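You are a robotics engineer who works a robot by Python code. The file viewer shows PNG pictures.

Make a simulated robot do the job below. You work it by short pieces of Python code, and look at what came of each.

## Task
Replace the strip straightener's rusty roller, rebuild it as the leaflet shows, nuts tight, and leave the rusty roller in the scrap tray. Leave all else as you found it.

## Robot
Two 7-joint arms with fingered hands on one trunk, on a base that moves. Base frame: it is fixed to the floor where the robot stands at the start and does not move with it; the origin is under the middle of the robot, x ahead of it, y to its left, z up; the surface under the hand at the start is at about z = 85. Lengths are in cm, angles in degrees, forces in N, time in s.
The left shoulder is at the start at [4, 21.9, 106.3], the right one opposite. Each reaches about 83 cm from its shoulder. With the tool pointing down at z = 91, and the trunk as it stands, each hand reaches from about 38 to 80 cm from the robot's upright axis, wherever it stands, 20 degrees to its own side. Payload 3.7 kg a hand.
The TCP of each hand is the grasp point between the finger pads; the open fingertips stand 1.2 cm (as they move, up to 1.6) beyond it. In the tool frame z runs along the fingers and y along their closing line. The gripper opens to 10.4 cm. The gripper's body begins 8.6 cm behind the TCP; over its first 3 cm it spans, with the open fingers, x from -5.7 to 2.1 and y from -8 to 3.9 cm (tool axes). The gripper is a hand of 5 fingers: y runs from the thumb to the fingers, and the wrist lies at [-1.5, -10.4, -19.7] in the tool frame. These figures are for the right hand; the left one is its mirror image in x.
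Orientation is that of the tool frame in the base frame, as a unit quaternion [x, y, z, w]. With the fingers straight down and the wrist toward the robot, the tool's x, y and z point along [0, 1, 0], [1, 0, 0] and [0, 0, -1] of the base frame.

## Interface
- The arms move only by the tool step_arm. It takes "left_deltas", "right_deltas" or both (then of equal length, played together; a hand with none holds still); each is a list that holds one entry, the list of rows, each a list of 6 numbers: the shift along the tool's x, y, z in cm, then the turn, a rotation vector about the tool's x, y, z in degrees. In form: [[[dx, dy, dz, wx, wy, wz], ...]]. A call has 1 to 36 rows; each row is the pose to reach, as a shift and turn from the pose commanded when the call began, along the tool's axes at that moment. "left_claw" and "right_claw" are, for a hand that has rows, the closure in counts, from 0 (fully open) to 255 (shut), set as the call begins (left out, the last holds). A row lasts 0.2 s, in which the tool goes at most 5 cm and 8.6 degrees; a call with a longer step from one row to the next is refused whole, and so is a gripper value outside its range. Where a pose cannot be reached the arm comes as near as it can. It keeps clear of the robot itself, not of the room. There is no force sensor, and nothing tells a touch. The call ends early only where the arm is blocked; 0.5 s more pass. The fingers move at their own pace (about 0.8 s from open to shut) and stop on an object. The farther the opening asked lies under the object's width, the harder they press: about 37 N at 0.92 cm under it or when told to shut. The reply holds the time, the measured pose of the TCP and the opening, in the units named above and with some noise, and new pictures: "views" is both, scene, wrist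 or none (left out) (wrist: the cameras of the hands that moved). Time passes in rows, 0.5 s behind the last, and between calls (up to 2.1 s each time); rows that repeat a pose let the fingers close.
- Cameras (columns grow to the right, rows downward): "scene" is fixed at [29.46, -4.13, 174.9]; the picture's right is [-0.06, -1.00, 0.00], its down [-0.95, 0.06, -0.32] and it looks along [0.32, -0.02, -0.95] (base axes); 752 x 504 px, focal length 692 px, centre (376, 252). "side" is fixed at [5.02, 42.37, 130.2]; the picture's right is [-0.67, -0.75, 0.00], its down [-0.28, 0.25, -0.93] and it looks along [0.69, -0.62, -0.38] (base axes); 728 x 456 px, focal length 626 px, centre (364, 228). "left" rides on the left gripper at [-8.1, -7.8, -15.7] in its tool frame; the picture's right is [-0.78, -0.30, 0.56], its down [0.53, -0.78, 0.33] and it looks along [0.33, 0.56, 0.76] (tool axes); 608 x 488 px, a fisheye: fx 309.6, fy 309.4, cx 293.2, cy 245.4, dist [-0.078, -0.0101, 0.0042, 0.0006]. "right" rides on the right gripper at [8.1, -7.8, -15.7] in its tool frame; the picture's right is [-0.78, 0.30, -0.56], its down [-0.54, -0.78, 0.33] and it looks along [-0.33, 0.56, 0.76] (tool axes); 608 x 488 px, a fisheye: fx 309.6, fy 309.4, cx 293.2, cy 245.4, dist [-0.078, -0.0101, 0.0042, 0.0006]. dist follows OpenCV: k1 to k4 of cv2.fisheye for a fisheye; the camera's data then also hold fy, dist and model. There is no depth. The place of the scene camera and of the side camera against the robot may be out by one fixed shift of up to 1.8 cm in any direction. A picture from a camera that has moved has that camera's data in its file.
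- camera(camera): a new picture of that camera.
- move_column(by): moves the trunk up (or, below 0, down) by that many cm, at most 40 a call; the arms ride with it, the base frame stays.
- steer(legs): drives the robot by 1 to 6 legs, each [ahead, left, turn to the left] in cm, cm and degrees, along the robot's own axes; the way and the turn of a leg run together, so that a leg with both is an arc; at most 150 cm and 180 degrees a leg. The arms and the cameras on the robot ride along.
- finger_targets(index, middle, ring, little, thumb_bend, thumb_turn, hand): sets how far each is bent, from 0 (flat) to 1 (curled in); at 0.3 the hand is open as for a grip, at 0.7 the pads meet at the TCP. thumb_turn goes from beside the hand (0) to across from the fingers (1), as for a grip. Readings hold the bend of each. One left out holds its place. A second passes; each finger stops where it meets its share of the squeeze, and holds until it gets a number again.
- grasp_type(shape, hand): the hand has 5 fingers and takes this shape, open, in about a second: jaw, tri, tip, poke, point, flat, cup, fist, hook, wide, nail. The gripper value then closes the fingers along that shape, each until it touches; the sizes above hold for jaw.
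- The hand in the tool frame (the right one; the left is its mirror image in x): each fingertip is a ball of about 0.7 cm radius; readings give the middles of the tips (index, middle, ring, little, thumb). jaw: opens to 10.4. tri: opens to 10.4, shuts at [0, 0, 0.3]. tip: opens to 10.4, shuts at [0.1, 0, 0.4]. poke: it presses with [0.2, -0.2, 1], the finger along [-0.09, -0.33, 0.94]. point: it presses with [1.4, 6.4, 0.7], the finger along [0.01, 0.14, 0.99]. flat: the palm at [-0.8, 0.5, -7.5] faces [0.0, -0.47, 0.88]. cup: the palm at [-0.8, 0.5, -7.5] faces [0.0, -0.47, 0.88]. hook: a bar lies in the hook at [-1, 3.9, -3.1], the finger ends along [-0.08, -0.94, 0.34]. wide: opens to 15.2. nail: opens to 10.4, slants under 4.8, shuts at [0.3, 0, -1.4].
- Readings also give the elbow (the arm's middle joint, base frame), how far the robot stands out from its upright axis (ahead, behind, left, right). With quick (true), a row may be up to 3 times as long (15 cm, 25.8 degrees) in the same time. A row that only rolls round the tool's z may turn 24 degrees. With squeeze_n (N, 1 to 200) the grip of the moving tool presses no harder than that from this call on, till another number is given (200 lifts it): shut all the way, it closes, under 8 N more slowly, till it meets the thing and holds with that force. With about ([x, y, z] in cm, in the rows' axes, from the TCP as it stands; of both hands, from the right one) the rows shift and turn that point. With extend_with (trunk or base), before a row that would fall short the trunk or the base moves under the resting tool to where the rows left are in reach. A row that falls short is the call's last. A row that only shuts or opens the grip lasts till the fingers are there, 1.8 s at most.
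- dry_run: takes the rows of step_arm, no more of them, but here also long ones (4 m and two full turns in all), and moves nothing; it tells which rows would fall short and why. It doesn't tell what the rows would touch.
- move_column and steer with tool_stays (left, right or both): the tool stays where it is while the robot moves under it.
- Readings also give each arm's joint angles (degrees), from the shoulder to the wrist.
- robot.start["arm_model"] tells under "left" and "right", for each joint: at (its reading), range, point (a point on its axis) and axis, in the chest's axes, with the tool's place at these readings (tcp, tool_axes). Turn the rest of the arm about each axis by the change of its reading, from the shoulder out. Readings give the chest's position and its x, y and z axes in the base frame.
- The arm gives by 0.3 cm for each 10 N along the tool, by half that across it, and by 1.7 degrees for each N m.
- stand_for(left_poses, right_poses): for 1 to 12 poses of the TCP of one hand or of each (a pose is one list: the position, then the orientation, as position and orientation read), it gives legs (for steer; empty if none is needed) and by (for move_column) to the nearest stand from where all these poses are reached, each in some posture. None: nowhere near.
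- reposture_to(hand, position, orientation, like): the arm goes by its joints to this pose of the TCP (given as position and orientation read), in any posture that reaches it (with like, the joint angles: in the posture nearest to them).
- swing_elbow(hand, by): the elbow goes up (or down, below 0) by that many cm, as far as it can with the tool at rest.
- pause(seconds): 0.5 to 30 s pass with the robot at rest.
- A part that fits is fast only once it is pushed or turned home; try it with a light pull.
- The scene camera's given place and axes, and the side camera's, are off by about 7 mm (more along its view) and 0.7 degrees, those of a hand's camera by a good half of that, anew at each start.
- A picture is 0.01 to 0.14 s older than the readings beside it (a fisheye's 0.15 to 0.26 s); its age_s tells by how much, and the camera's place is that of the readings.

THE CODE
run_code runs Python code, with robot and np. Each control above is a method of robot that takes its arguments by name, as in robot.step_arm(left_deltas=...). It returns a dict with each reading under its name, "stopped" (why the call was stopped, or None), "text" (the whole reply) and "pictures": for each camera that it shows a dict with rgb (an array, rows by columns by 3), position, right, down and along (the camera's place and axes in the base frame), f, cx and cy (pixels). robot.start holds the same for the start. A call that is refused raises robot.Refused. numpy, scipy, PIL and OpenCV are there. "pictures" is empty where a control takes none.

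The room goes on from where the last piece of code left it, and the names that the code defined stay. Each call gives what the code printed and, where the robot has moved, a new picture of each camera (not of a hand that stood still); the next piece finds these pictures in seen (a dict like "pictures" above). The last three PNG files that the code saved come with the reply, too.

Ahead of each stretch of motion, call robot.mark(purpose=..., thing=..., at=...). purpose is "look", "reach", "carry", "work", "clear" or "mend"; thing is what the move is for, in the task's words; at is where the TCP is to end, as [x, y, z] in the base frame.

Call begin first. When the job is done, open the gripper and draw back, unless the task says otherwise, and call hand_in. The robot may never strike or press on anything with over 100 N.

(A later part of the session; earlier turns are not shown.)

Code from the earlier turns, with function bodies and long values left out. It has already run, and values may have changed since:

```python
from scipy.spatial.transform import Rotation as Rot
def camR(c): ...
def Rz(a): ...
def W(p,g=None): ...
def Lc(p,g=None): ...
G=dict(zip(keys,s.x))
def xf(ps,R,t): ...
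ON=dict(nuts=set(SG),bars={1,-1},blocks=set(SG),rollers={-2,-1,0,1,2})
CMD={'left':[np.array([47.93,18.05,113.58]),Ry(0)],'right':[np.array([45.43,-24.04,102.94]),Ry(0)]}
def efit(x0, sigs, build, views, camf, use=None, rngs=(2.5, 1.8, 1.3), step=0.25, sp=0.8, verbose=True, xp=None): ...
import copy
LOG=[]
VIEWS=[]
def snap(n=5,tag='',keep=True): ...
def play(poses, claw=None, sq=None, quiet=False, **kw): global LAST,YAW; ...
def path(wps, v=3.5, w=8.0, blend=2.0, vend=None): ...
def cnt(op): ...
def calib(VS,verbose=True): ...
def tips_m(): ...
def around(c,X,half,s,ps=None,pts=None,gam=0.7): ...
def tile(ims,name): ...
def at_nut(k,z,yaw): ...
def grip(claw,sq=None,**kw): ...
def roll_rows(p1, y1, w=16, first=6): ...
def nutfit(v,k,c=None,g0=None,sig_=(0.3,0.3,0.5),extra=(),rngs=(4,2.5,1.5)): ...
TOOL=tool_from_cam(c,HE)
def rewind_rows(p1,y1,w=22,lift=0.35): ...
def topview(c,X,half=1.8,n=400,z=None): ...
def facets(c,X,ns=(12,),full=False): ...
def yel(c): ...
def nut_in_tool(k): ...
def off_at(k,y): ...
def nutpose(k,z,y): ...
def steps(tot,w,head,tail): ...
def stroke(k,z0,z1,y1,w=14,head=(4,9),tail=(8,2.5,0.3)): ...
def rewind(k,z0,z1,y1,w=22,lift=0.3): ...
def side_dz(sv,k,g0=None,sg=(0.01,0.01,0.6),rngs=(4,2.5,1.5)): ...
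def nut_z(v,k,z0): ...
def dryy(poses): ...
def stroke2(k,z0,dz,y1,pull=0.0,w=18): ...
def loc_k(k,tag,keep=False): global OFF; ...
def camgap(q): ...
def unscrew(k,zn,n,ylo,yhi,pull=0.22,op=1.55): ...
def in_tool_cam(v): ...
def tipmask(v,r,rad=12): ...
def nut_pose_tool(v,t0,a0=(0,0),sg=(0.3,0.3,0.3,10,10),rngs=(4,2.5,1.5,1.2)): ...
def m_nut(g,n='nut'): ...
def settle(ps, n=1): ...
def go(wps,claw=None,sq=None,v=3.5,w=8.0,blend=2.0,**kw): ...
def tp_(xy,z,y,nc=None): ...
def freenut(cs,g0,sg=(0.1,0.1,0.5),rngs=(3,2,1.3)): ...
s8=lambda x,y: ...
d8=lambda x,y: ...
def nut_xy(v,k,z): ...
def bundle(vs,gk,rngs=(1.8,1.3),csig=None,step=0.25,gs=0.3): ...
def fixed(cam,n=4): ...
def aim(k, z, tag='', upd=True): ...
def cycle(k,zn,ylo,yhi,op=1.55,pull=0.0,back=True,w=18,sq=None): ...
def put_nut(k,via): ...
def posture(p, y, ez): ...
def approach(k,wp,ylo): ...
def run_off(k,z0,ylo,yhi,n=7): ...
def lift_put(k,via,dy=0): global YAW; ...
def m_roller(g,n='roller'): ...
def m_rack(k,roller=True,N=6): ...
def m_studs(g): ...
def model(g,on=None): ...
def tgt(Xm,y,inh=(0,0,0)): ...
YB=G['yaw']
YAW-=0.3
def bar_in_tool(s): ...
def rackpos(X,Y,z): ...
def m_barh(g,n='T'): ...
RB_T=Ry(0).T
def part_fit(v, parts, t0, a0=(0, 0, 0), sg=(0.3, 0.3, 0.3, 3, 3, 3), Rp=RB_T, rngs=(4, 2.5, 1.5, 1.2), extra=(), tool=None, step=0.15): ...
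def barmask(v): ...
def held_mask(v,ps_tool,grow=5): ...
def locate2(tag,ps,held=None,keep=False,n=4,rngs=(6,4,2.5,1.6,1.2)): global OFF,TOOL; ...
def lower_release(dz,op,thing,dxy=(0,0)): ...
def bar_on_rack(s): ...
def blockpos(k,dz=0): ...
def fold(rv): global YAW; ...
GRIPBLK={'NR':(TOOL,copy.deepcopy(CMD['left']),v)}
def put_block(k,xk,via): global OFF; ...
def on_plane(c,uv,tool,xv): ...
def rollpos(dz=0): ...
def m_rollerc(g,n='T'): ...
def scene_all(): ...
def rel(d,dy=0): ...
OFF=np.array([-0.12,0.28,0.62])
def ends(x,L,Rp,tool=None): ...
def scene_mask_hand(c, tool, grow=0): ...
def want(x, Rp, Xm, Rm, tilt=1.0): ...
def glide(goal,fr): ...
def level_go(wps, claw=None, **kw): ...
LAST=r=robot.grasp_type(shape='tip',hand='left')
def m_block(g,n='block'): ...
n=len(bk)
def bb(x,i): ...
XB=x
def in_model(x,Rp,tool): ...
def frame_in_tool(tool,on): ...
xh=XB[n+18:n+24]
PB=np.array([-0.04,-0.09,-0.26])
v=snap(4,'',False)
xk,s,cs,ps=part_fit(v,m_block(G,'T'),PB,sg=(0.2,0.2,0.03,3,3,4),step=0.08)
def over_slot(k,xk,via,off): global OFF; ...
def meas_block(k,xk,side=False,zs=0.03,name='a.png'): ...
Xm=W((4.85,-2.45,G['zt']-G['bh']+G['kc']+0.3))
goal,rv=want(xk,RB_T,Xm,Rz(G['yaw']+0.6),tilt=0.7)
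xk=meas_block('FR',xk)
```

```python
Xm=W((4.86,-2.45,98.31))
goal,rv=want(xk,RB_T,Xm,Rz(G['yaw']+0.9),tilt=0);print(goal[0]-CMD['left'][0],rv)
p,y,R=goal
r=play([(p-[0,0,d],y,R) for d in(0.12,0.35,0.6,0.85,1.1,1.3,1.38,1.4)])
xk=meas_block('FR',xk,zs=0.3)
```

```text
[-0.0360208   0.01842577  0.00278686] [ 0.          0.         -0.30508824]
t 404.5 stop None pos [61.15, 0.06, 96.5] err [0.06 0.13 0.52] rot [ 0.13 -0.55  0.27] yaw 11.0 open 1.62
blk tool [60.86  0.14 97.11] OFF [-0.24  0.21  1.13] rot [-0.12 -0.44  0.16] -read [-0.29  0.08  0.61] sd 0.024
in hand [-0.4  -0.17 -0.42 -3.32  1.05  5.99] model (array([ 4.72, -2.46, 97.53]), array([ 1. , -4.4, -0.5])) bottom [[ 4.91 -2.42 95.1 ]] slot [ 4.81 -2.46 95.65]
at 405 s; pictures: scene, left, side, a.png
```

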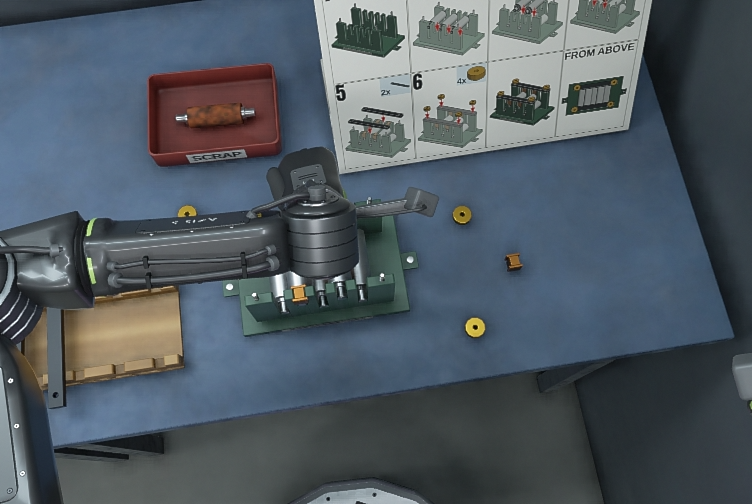

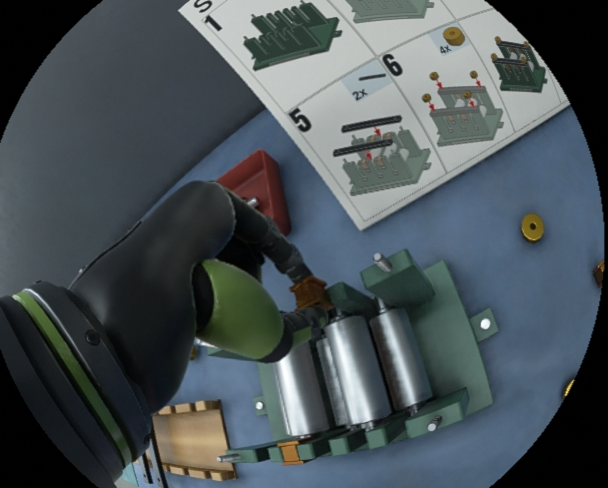

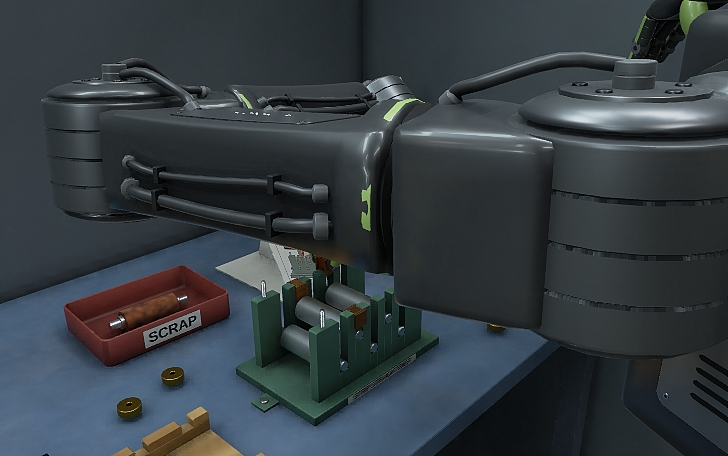

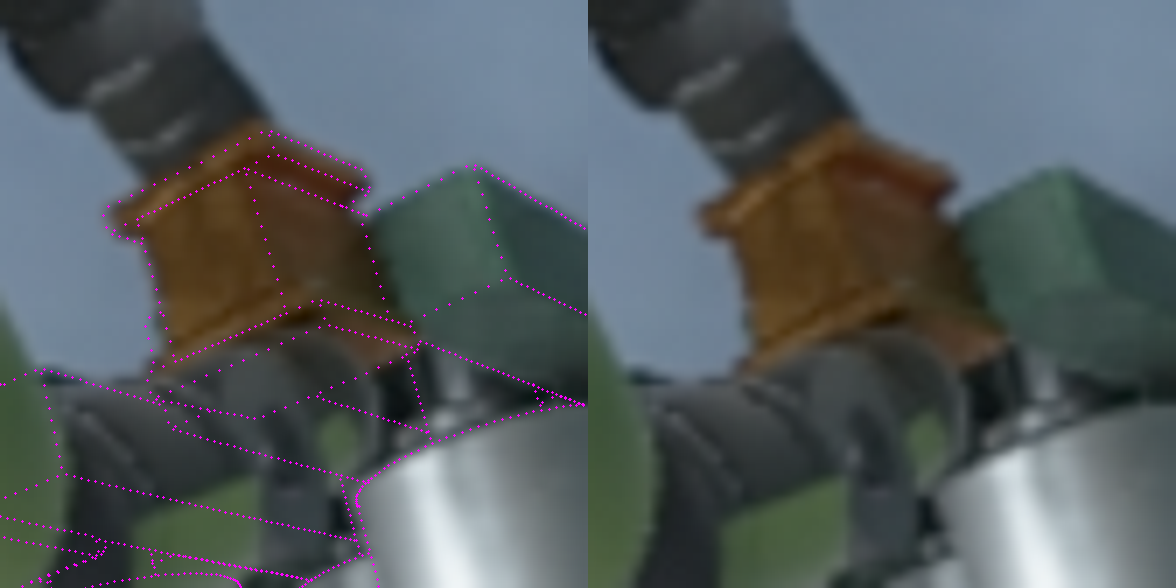

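```python
sv=fixed('side',10)
Rb=TOOL[1]@Rot.from_rotvec(xk[3:],degrees=True).as_matrix()@RB_T;pb=TOOL[0]+TOOL[1]@xk[:3]
ps=model(G)+xf(m_block(G,'T'),Rb,pb)
tile([around(sv,blockpos('FR',0),28,10,ps,gam=0.55),around(sv,blockpos('FR',0),28,10,gam=0.55)],'b.png')
v=snap(12,'x',False);c=in_tool_cam(v)
tile([around(c,xk[:3]+[0,0,1.5],30,12,gam=0.55),around(c,xk[:3]+[0,0,1.5],30,12,frame_in_tool(TOOL,ON)+xf(m_block(G,'T'),TOOL[1].T@Rb,xk[:3]),gam=0.55)],'c.png')
print(LAST['left_fingertips'],[l[2]['left_fingertips'] for l in LOG[-2:-1]])
print(Lc(tips_m()[0]),Lc(tips_m()[4]),Lc(tips_m()[1]),Lc(tips_m()[2]),Lc(tips_m()[3]))
```

```text
[[-0.37, 1.34, 0.45], [0.86, -0.23, -5.9], [2.47, -0.57, -6.63], [3.71, -0.61, -7.01], [-0.28, -1.52, 0.17]] [[[-0.37, 1.34, 0.45], [0.86, -0.23, -5.9], [2.47, -0.57, -6.63], [3.71, -0.61, -7.01], [-0.28, -1.52, 0.17]]]
[ 6.24132923 -2.29745502 96.68560745] [ 3.38061581 -2.47856026 96.90836209] [  4.43311026  -1.19589792 102.99569589] [  3.92702994   0.37751103 103.70904503] [  3.76176649   1.6096616  104.08065365]
at 405 s; pictures: b.png, c.png
```

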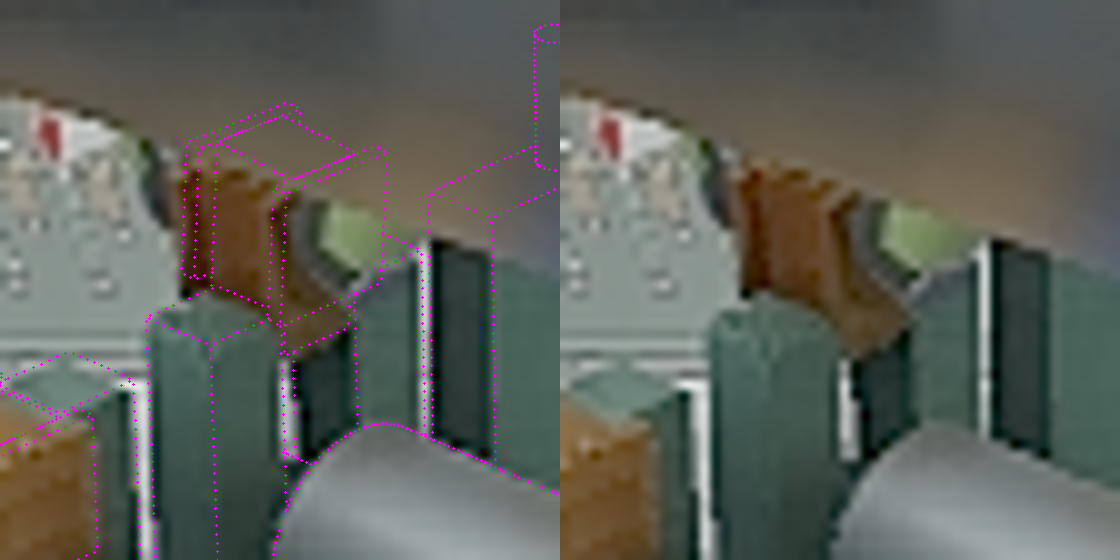

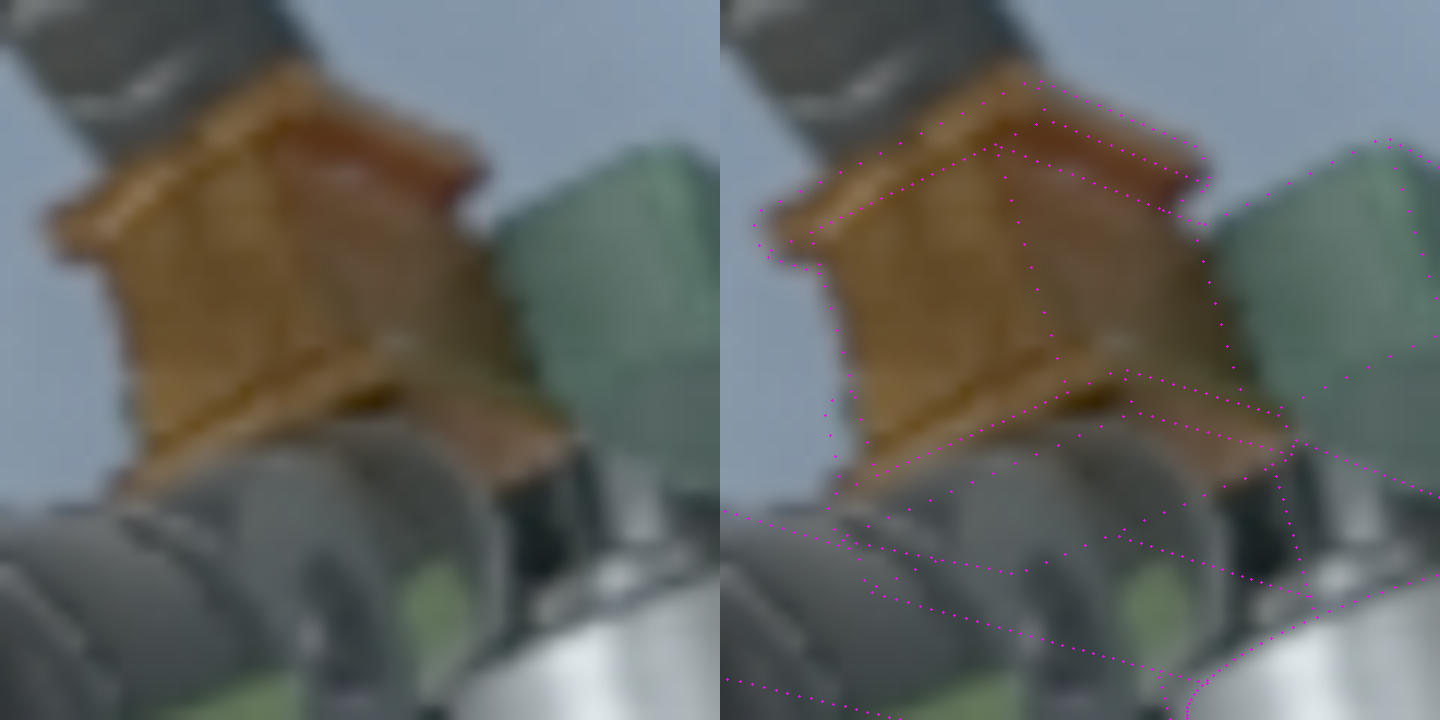

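```python
c['mask']=tipmask(v,v['r'],11)
e=sv;q=dict(e);q['position']=(e['position']-TOOL[0])@TOOL[1];q['right'],q['down'],q['along']=(TOOL[1].T@camR(e)).T
fr=frame_in_tool(TOOL,ON);b=lambda x,i:fr+xf(m_block(G,'T'),Rot.from_rotvec(x[3:],degrees=True).as_matrix()@RB_T,x[:3])
for x0 in ([-0.34,-0.05,-0.36,0.5,0.1,4.],[-0.36,0.0,-0.36,2,0,5.],[-0.36,-0.1,-0.36,0,0,5.]):
  for cs in ([c],[c,q]):
    x,s=efit(np.array(x0),(0.2,0.2,0.05,2,2,3),b,cs,lambda x,i:cs[i],use=lambda n:n=='T',step=0.06,rngs=(2,1.5,1.2,1),verbose=False,sp=0.6)
    print(len(cs),x.round(2),in_model(x,RB_T,TOOL),ends(x,[(0,0,-G['kh'])],RB_T).round(2))
tile([around(c,xk[:3]+[0,0,1.5],30,12,b(x,0),gam=0.55),around(q,xk[:3]+[0,0,1.5],30,12,b(x,0),gam=0.55)],'c.png')
```

```text
1 [-0.35 -0.03 -0.35  1.47 -0.67  2.39] (array([ 4.86, -2.41, 97.46]), array([-1. ,  0.3,  3.1])) [[ 4.85 -2.44 95.64]]
2 [-0.3   0.01 -0.28  1.5  -1.62  2.77] (array([ 4.89, -2.35, 97.39]), array([-2. ,  0.3,  2.7])) [[ 4.89 -2.41 95.57]]
1 [-0.35 -0.03 -0.35  1.54 -0.76  2.44] (array([ 4.86, -2.4 , 97.46]), array([-1.1,  0.3,  3. ])) [[ 4.85 -2.44 95.64]]
2 [-0.3   0.01 -0.28  1.57 -1.7   2.82] (array([ 4.89, -2.35, 97.39]), array([-2. ,  0.3,  2.6])) [[ 4.89 -2.42 95.57]]
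1 [-0.34 -0.14 -0.37 -3.19  0.08  7.34] (array([ 4.75, -2.4 , 97.48]), array([ 0. , -4.3, -1.9])) [[ 4.89 -2.41 95.66]]
2 [-0.34 -0.07 -0.29 -0.73 -0.61  2.58] (array([ 4.82, -2.4 , 97.4 ]), array([-0.8, -1.9,  2.9])) [[ 4.88 -2.42 95.58]]
at 405 s; pictures: c.png
```

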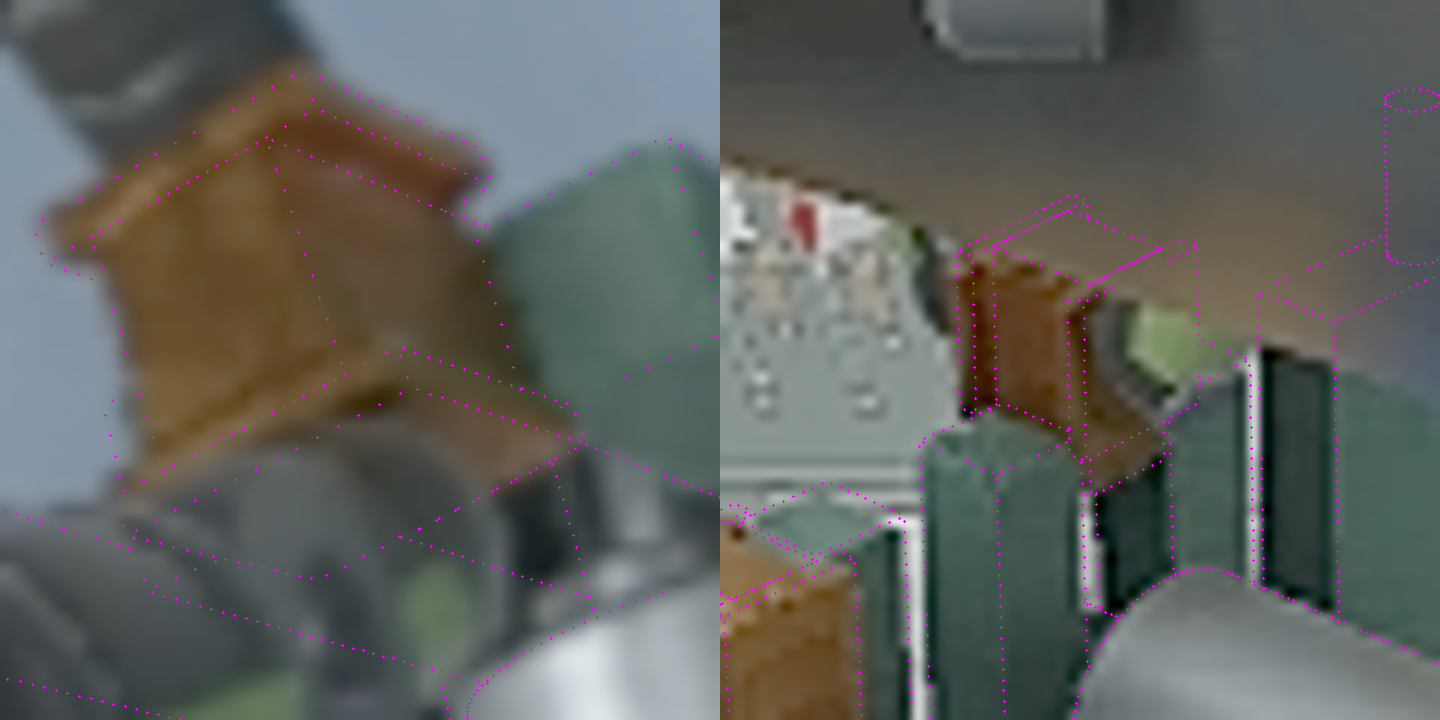

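```python
robot.mark(purpose='mend',thing='far block',at=[float(a) for a in CMD['left'][0]])
p0,R0c=CMD['left'][0].copy(),CMD['left'][1].copy();y0=YAW
dX=Rz(G['yaw'])@np.array([-0.11,-0.02,0]);dR=Rz(-2.0)
pb=R0c@xk[:3];sh=dX+pb-dR@pb
ps=[(p0+[0,0,0.45],y0,R0c),(p0+sh*0.6+[0,0,0.55],y0-1.2,Rz(-1.2)@R0c),(p0+sh+[0,0,0.55],y0-2,dR@R0c)]+[(p0+sh+[0,0,z],y0-2,dR@R0c) for z in(0.45,0.3,0.15,0.03,0.0)]
r=play(ps)
xk=meas_block('FR',np.array([-0.34,-0.05,-0.35,0.5,0,3]),zs=0.05)
```

```text
t 406.3 stop None pos [61.13, 0.09, 96.48] err [0.13 0.2  0.5 ] rot [ 0.02 -0.15  0.39] yaw 9.0 open 1.62
blk tool [60.79  0.18 97.12] OFF [-0.21  0.29  1.14] rot [-0.18 -0.16  0.21] -read [-0.34  0.09  0.64] sd 0.024
in hand [-0.4  -0.12 -0.36 -3.33  0.43  6.32] model (array([ 4.7 , -2.41, 97.47]), array([ 0.2, -4.2, -2.8])) bottom [[ 4.88 -2.4  95.04]] slot [ 4.81 -2.46 95.65]
at 406 s; pictures: scene, side, a.png
```

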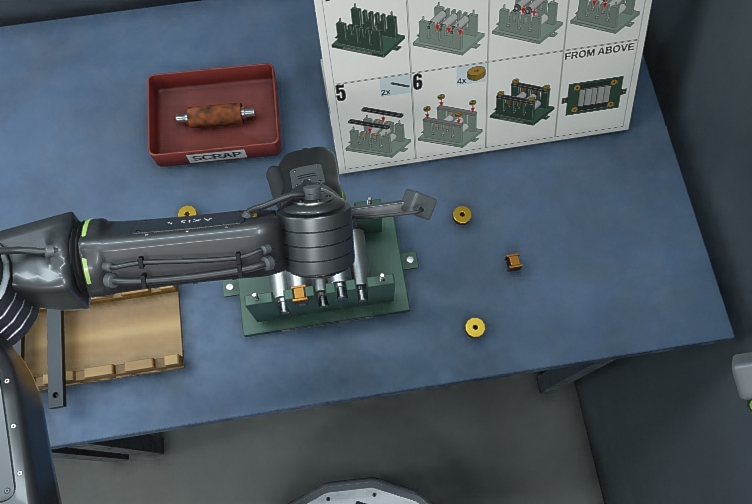

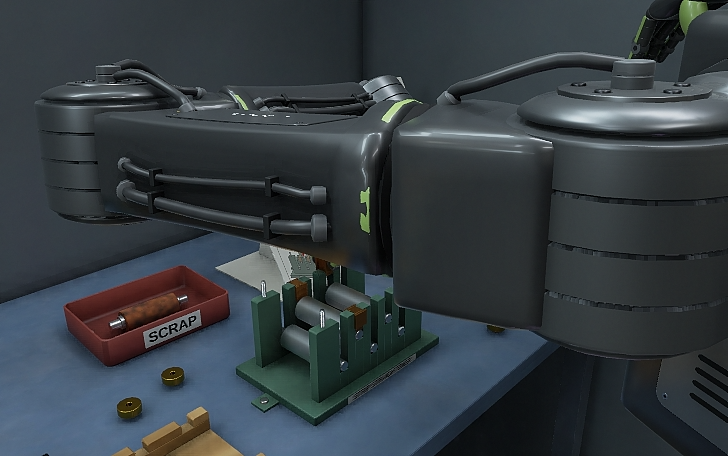

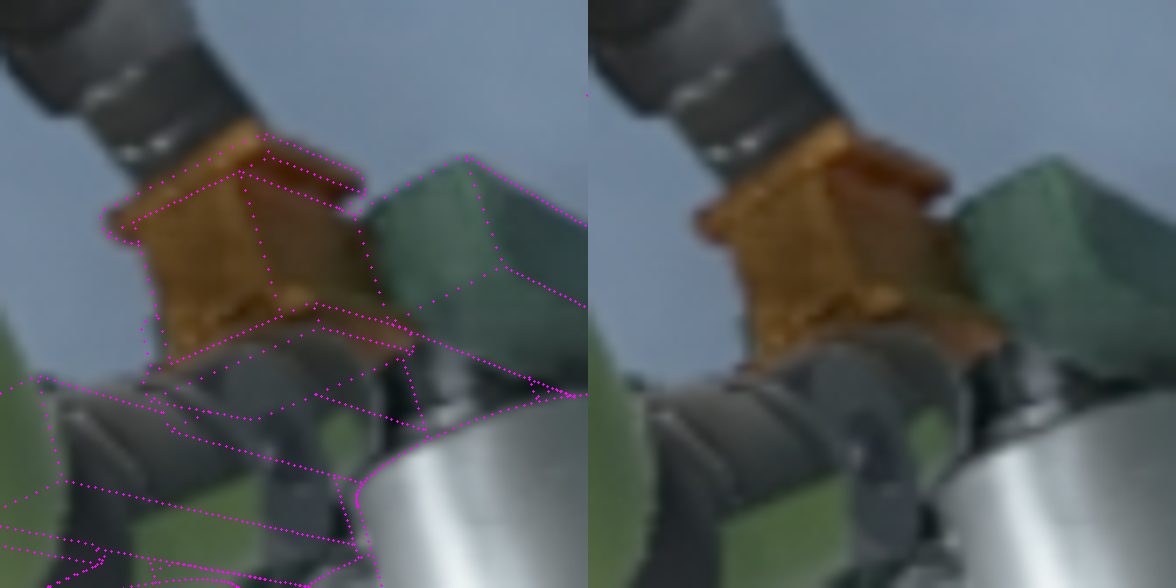

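```python
v=locate2('blk',model(G),xf(m_block(G,'T'),RB_T,xk[:3]),n=16);c=in_tool_cam(v);c['mask']=tipmask(v,v['r'],11)
sv=fixed('side',16)
e=sv;q=dict(e);q['position']=(e['position']-TOOL[0])@TOOL[1];q['right'],q['down'],q['along']=(TOOL[1].T@camR(e)).T
fr=frame_in_tool(TOOL,ON)
def ideal(X,Y,yaw,z=97.47):
    R=TOOL[1].T@Rz(G['yaw']+yaw);p=(W((X,Y,z))-TOOL[0])@TOOL[1];return fr+xf(m_block(G,'T'),R,p)
X0=xk[:3]+[0,0,1.3]
tile([around(c,X0,28,13,gam=0.55),around(c,X0,28,13,ideal(4.81,-2.46,0),gam=0.55)],'b.png')
tile([around(q,X0,22,16,gam=0.5),around(q,X0,22,16,ideal(4.81,-2.46,0),gam=0.5)],'c.png')
print([(t['tag']) for t in VIEWS])
print([(l[2]['left_position'],np.round(l[0][0],2).tolist(),l[2]['left_fingertips'][0],l[2]['left_fingertips'][4]) for l in LOG[-4:]])
```

```text
blk tool [60.79  0.18 97.12] OFF [-0.21  0.29  1.14] rot [-0.18 -0.17  0.21] -read [-0.34  0.09  0.64] sd 0.024
['afterdrive', 'in1', 'hoverNR', 'atNR', 'gripNR', 'open80', 'open-130', 'grip2', 't45', 't195', 'open-130b', 'open-190', 'hoverFR', 'hoverFL', 'closeFL', 'hoverNL', 'nearRack', 'hoverNB', 'gripNB', 'hoverFB', 'gripFB', 'hoverNRblock', 'gripNRblock', 'hoverFRblock', 'gripFRblock', 'hoverRust', 'gripRust']
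[([61.1, -0.36, 97.92], [61.06, -0.29, 97.78], [-0.37, 1.34, 0.45], [-0.06, -1.51, 0.17]), ([61.06, -0.11, 97.46], [61.13, -0.09, 97.38], [-0.37, 1.34, 0.45], [-0.28, -1.52, 0.17]), ([61.15, 0.06, 96.5], [61.09, -0.07, 95.98], [-0.37, 1.34, 0.45], [-0.28, -1.52, 0.17]), ([61.13, 0.09, 96.48], [61.0, -0.11, 95.98], [-0.37, 1.34, 0.45], [-0.32, -1.36, 0.22])]
at 406 s; pictures: b.png, c.png
```

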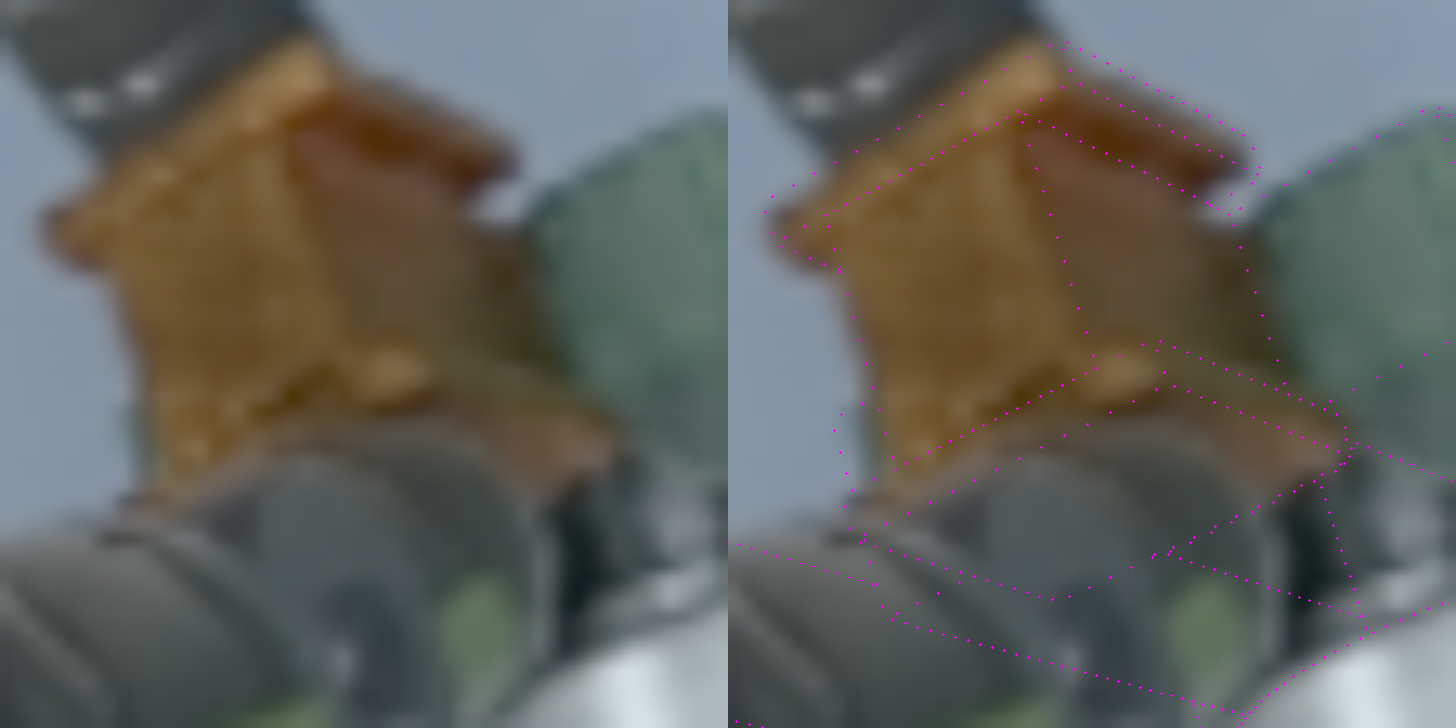

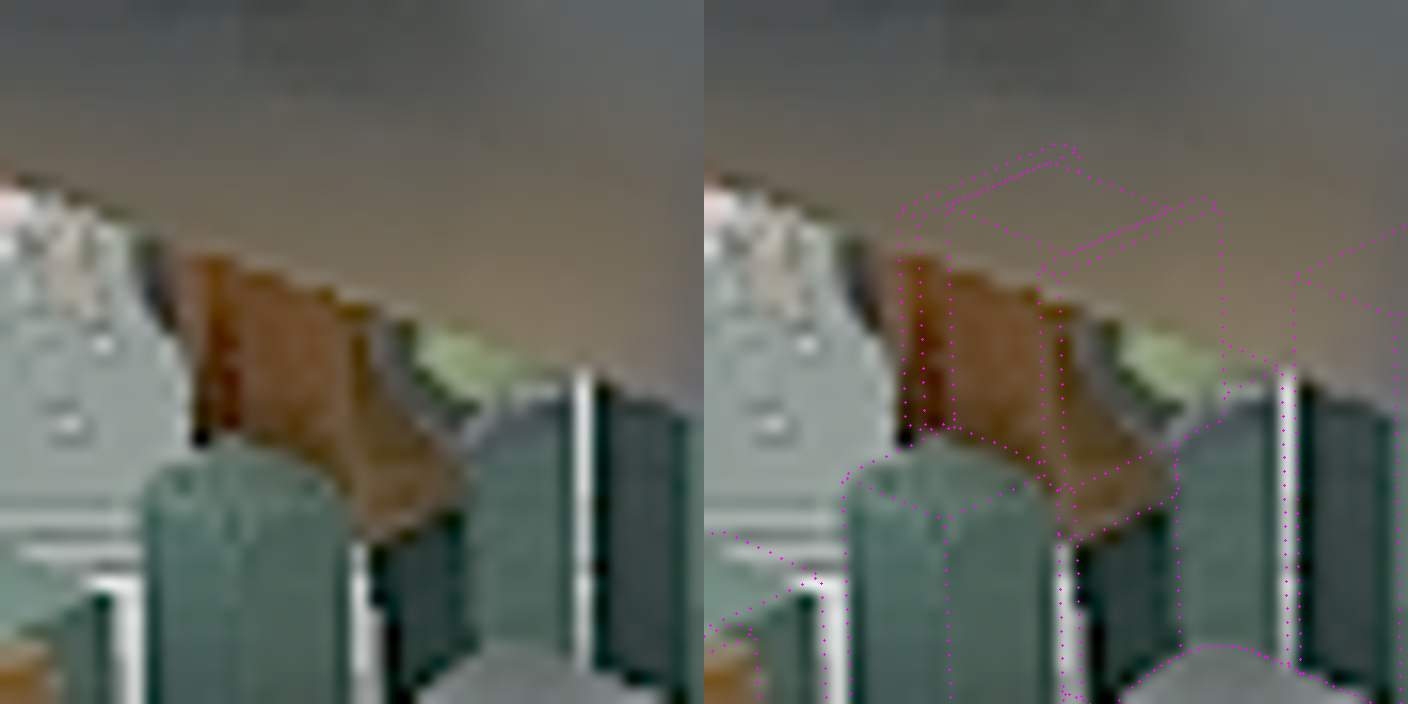

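```python
p0,R0c=CMD['left'][0].copy(),CMD['left'][1].copy();y0=YAW
dX=Rz(G['yaw'])@np.array([-0.08,-0.03,0]);dR=Rz(-1.5)
pb=R0c@xk[:3];sh=dX+pb-dR@pb
ps=[(p0+[0,0,0.5],y0,R0c),(p0+sh*0.6+[0,0,0.72],y0-0.9,Rz(-0.9)@R0c),(p0+sh+[0,0,0.75],y0-1.5,dR@R0c),(p0+sh+[0,0,0.74],y0-1.5,dR@R0c)]
r=play(ps)
xk=meas_block('FR',np.array([-0.34,-0.05,-0.35,0.5,0,3]),zs=0.05)
def look_block(k,xk,n=12):
    v=locate2('blk',model(G),xf(m_block(G,'T'),RB_T,xk[:3]),n=n);c=in_tool_cam(v);e=fixed('side',n)
    q=dict(e);q['position']=(e['position']-TOOL[0])@TOOL[1];q['right'],q['down'],q['along']=(TOOL[1].T@camR(e)).T
    z=(TOOL[0]+TOOL[1]@xk[:3])[2];P_=frame_in_tool(TOOL,ON)+xf(m_block(G,'T'),TOOL[1].T@Rz(G['yaw']),(np.r_[blockpos(k)[:2],z]-TOOL[0])@TOOL[1]);X0=xk[:3]+[0,0,1.3]
    tile([around(c,X0,28,13,gam=0.55),around(c,X0,28,13,P_,gam=0.55)],'b.png');tile([around(q,X0,22,16,gam=0.5),around(q,X0,22,16,P_,gam=0.5)],'c.png')
look_block('FR',xk)
```

```text
t 407.3 stop None pos [60.88, 0.02, 96.81] err [-0.05  0.17  0.09] rot [0.34 0.03 0.35] yaw 7.5 open 1.56
blk tool [60.69  0.14 97.29] OFF [-0.24  0.29  0.57] rot [0.02 0.16 0.34] -read [-0.19  0.12  0.48] sd 0.024
in hand [-0.5  -0.06 -0.33 -0.27  1.65 -1.3 ] model (array([ 4.65, -2.53, 97.62]), array([ 1.5, -0.8,  3.4])) bottom [[ 4.68 -2.47 95.18]] slot [ 4.81 -2.46 95.65]
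blk tool [60.69  0.14 97.29] OFF [-0.24  0.29  0.57] rot [0.02 0.16 0.34] -read [-0.19  0.12  0.48] sd 0.024
at 407 s; pictures: scene, side, a.png, b.png, c.png
```

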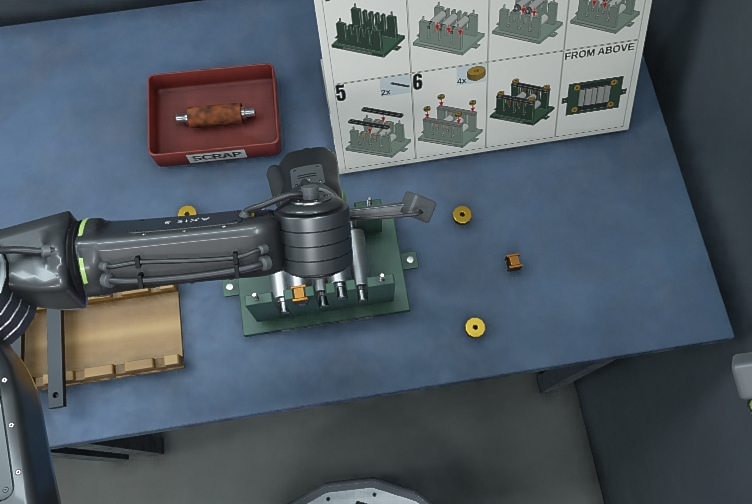

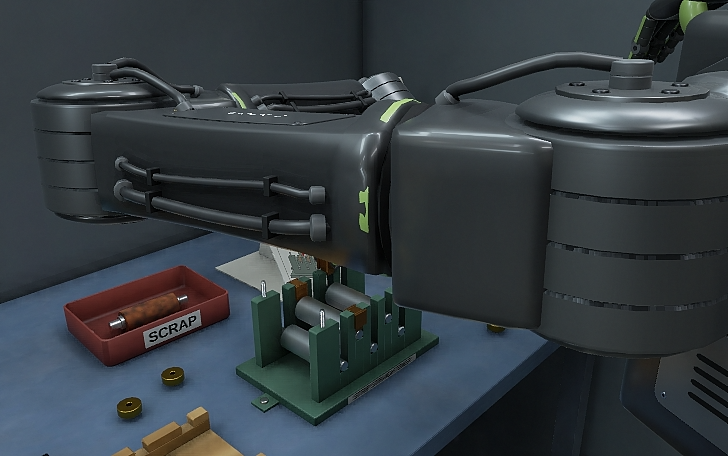

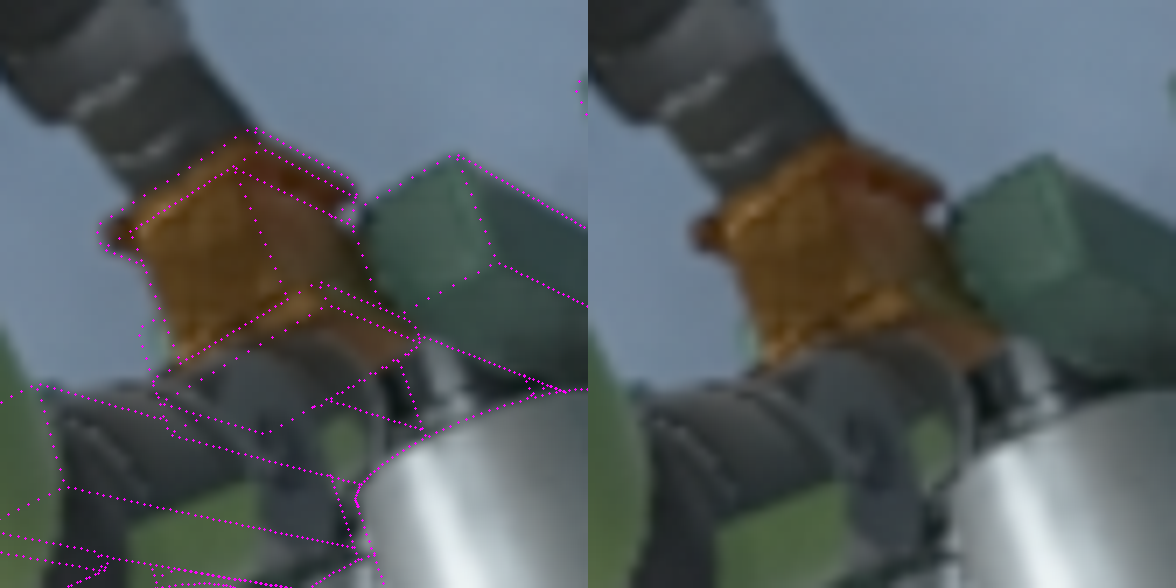

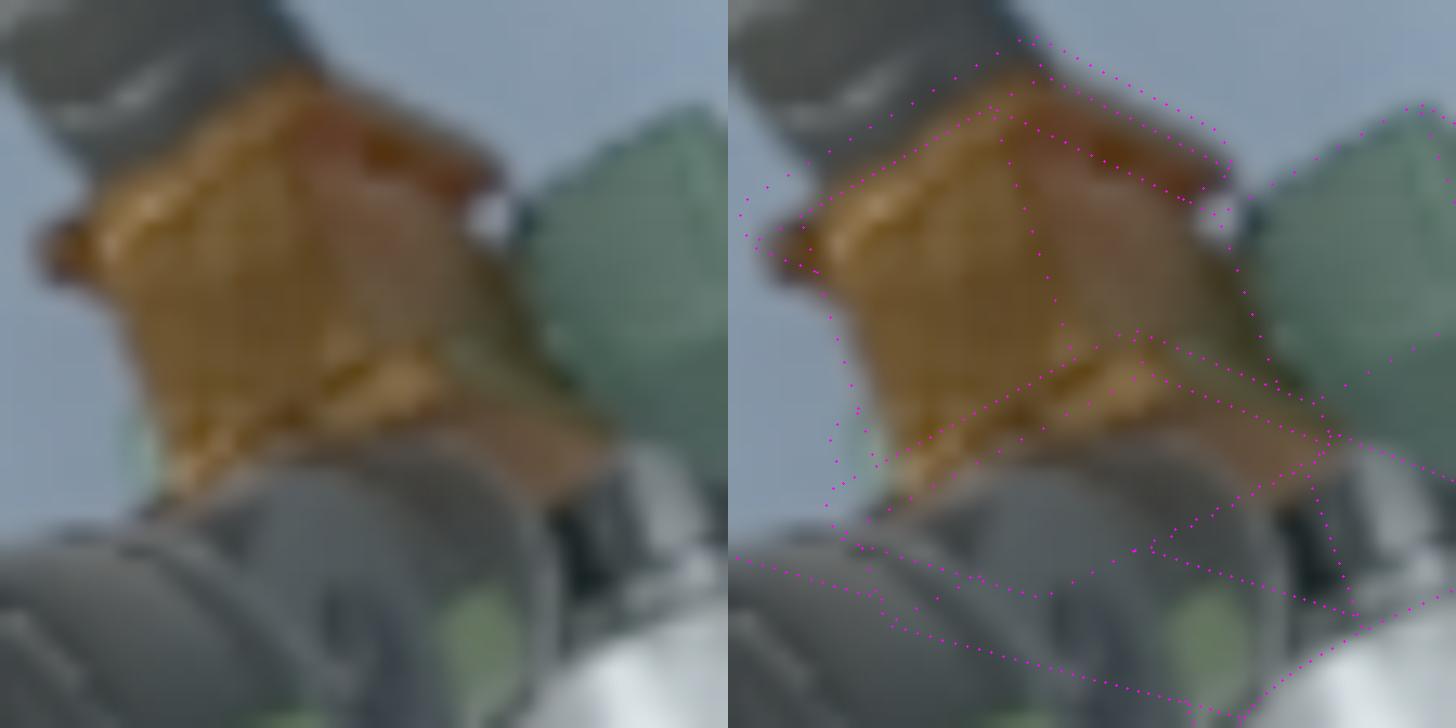

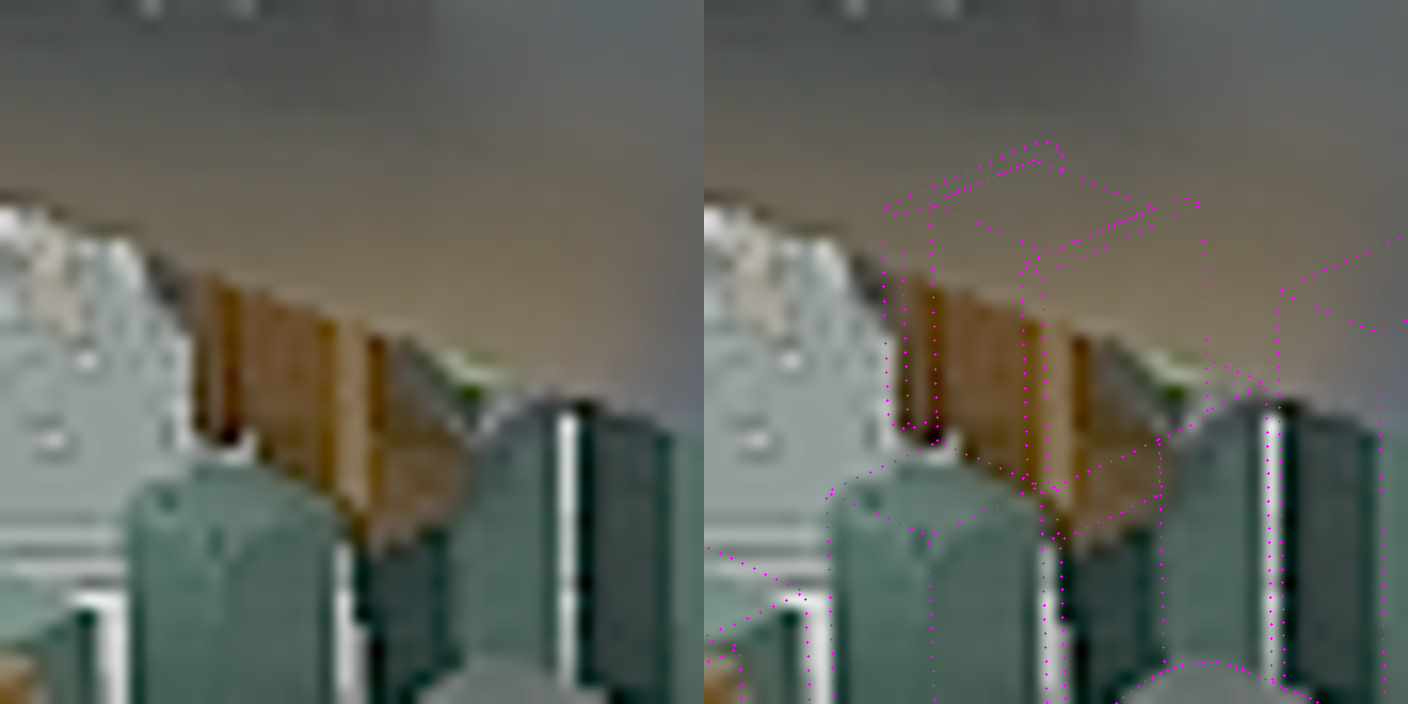

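```python
print(LAST['left_fingertips'])
def wiggle(seq,xk):
    p0,R0c=CMD['left'][0].copy(),CMD['left'][1].copy();y0=YAW;pb=R0c@xk[:3]
    return play([(p0+Rz(G['yaw'])@np.array([a,b,z])+pb-Rz(w)@pb,y0+w,Rz(w)@R0c) for a,b,z,w in seq])
r=wiggle([(0.04,0.01,-0.05,-1),(0.08,0.02,-0.2,-2),(0.09,0.02,-0.33,-2),(0.10,0.02,-0.43,-2),(0.12,0.02,-0.5,-2),(0.14,0.02,-0.56,-2),(0.15,0.02,-0.6,-2)],xk)
print(r['left_fingertips'])
xk=meas_block('FR',xk,zs=0.05);look_block('FR',xk)
```

```text
[[-0.37, 1.34, 0.45], [0.86, -0.23, -5.9], [2.47, -0.57, -6.63], [3.71, -0.61, -7.01], [-0.45, -1.48, 0.32]]
t 409.6 stop None pos [60.99, -0.04, 96.23] err [-0.11  0.07  0.11] rot [ 0.2  -0.15  0.16] yaw 5.5 open 1.61
[[-0.3, 1.28, 0.39], [0.86, -0.23, -5.9], [2.47, -0.57, -6.63], [3.71, -0.61, -7.01], [-0.38, -1.54, 0.22]]
blk tool [ 6.083e+01 -3.000e-02  9.676e+01] OFF [-0.27  0.08  0.64] rot [ 0.02 -0.13 -0.01] -read [-0.16  0.01  0.53] sd 0.023
in hand [-0.31 -0.06 -0.32 -0.96  2.03 -3.43] model (array([ 4.75, -2.53, 97.08]), array([ 1.9, -1.8,  3.2])) bottom [[ 4.82 -2.44 94.64]] slot [ 4.81 -2.46 95.65]
blk tool [ 6.083e+01 -3.000e-02  9.676e+01] OFF [-0.27  0.08  0.64] rot [ 0.02 -0.12 -0.01] -read [-0.16  0.01  0.53] sd 0.023
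at 410 s; pictures: scene, left, side, a.png, b.png, c.png
```

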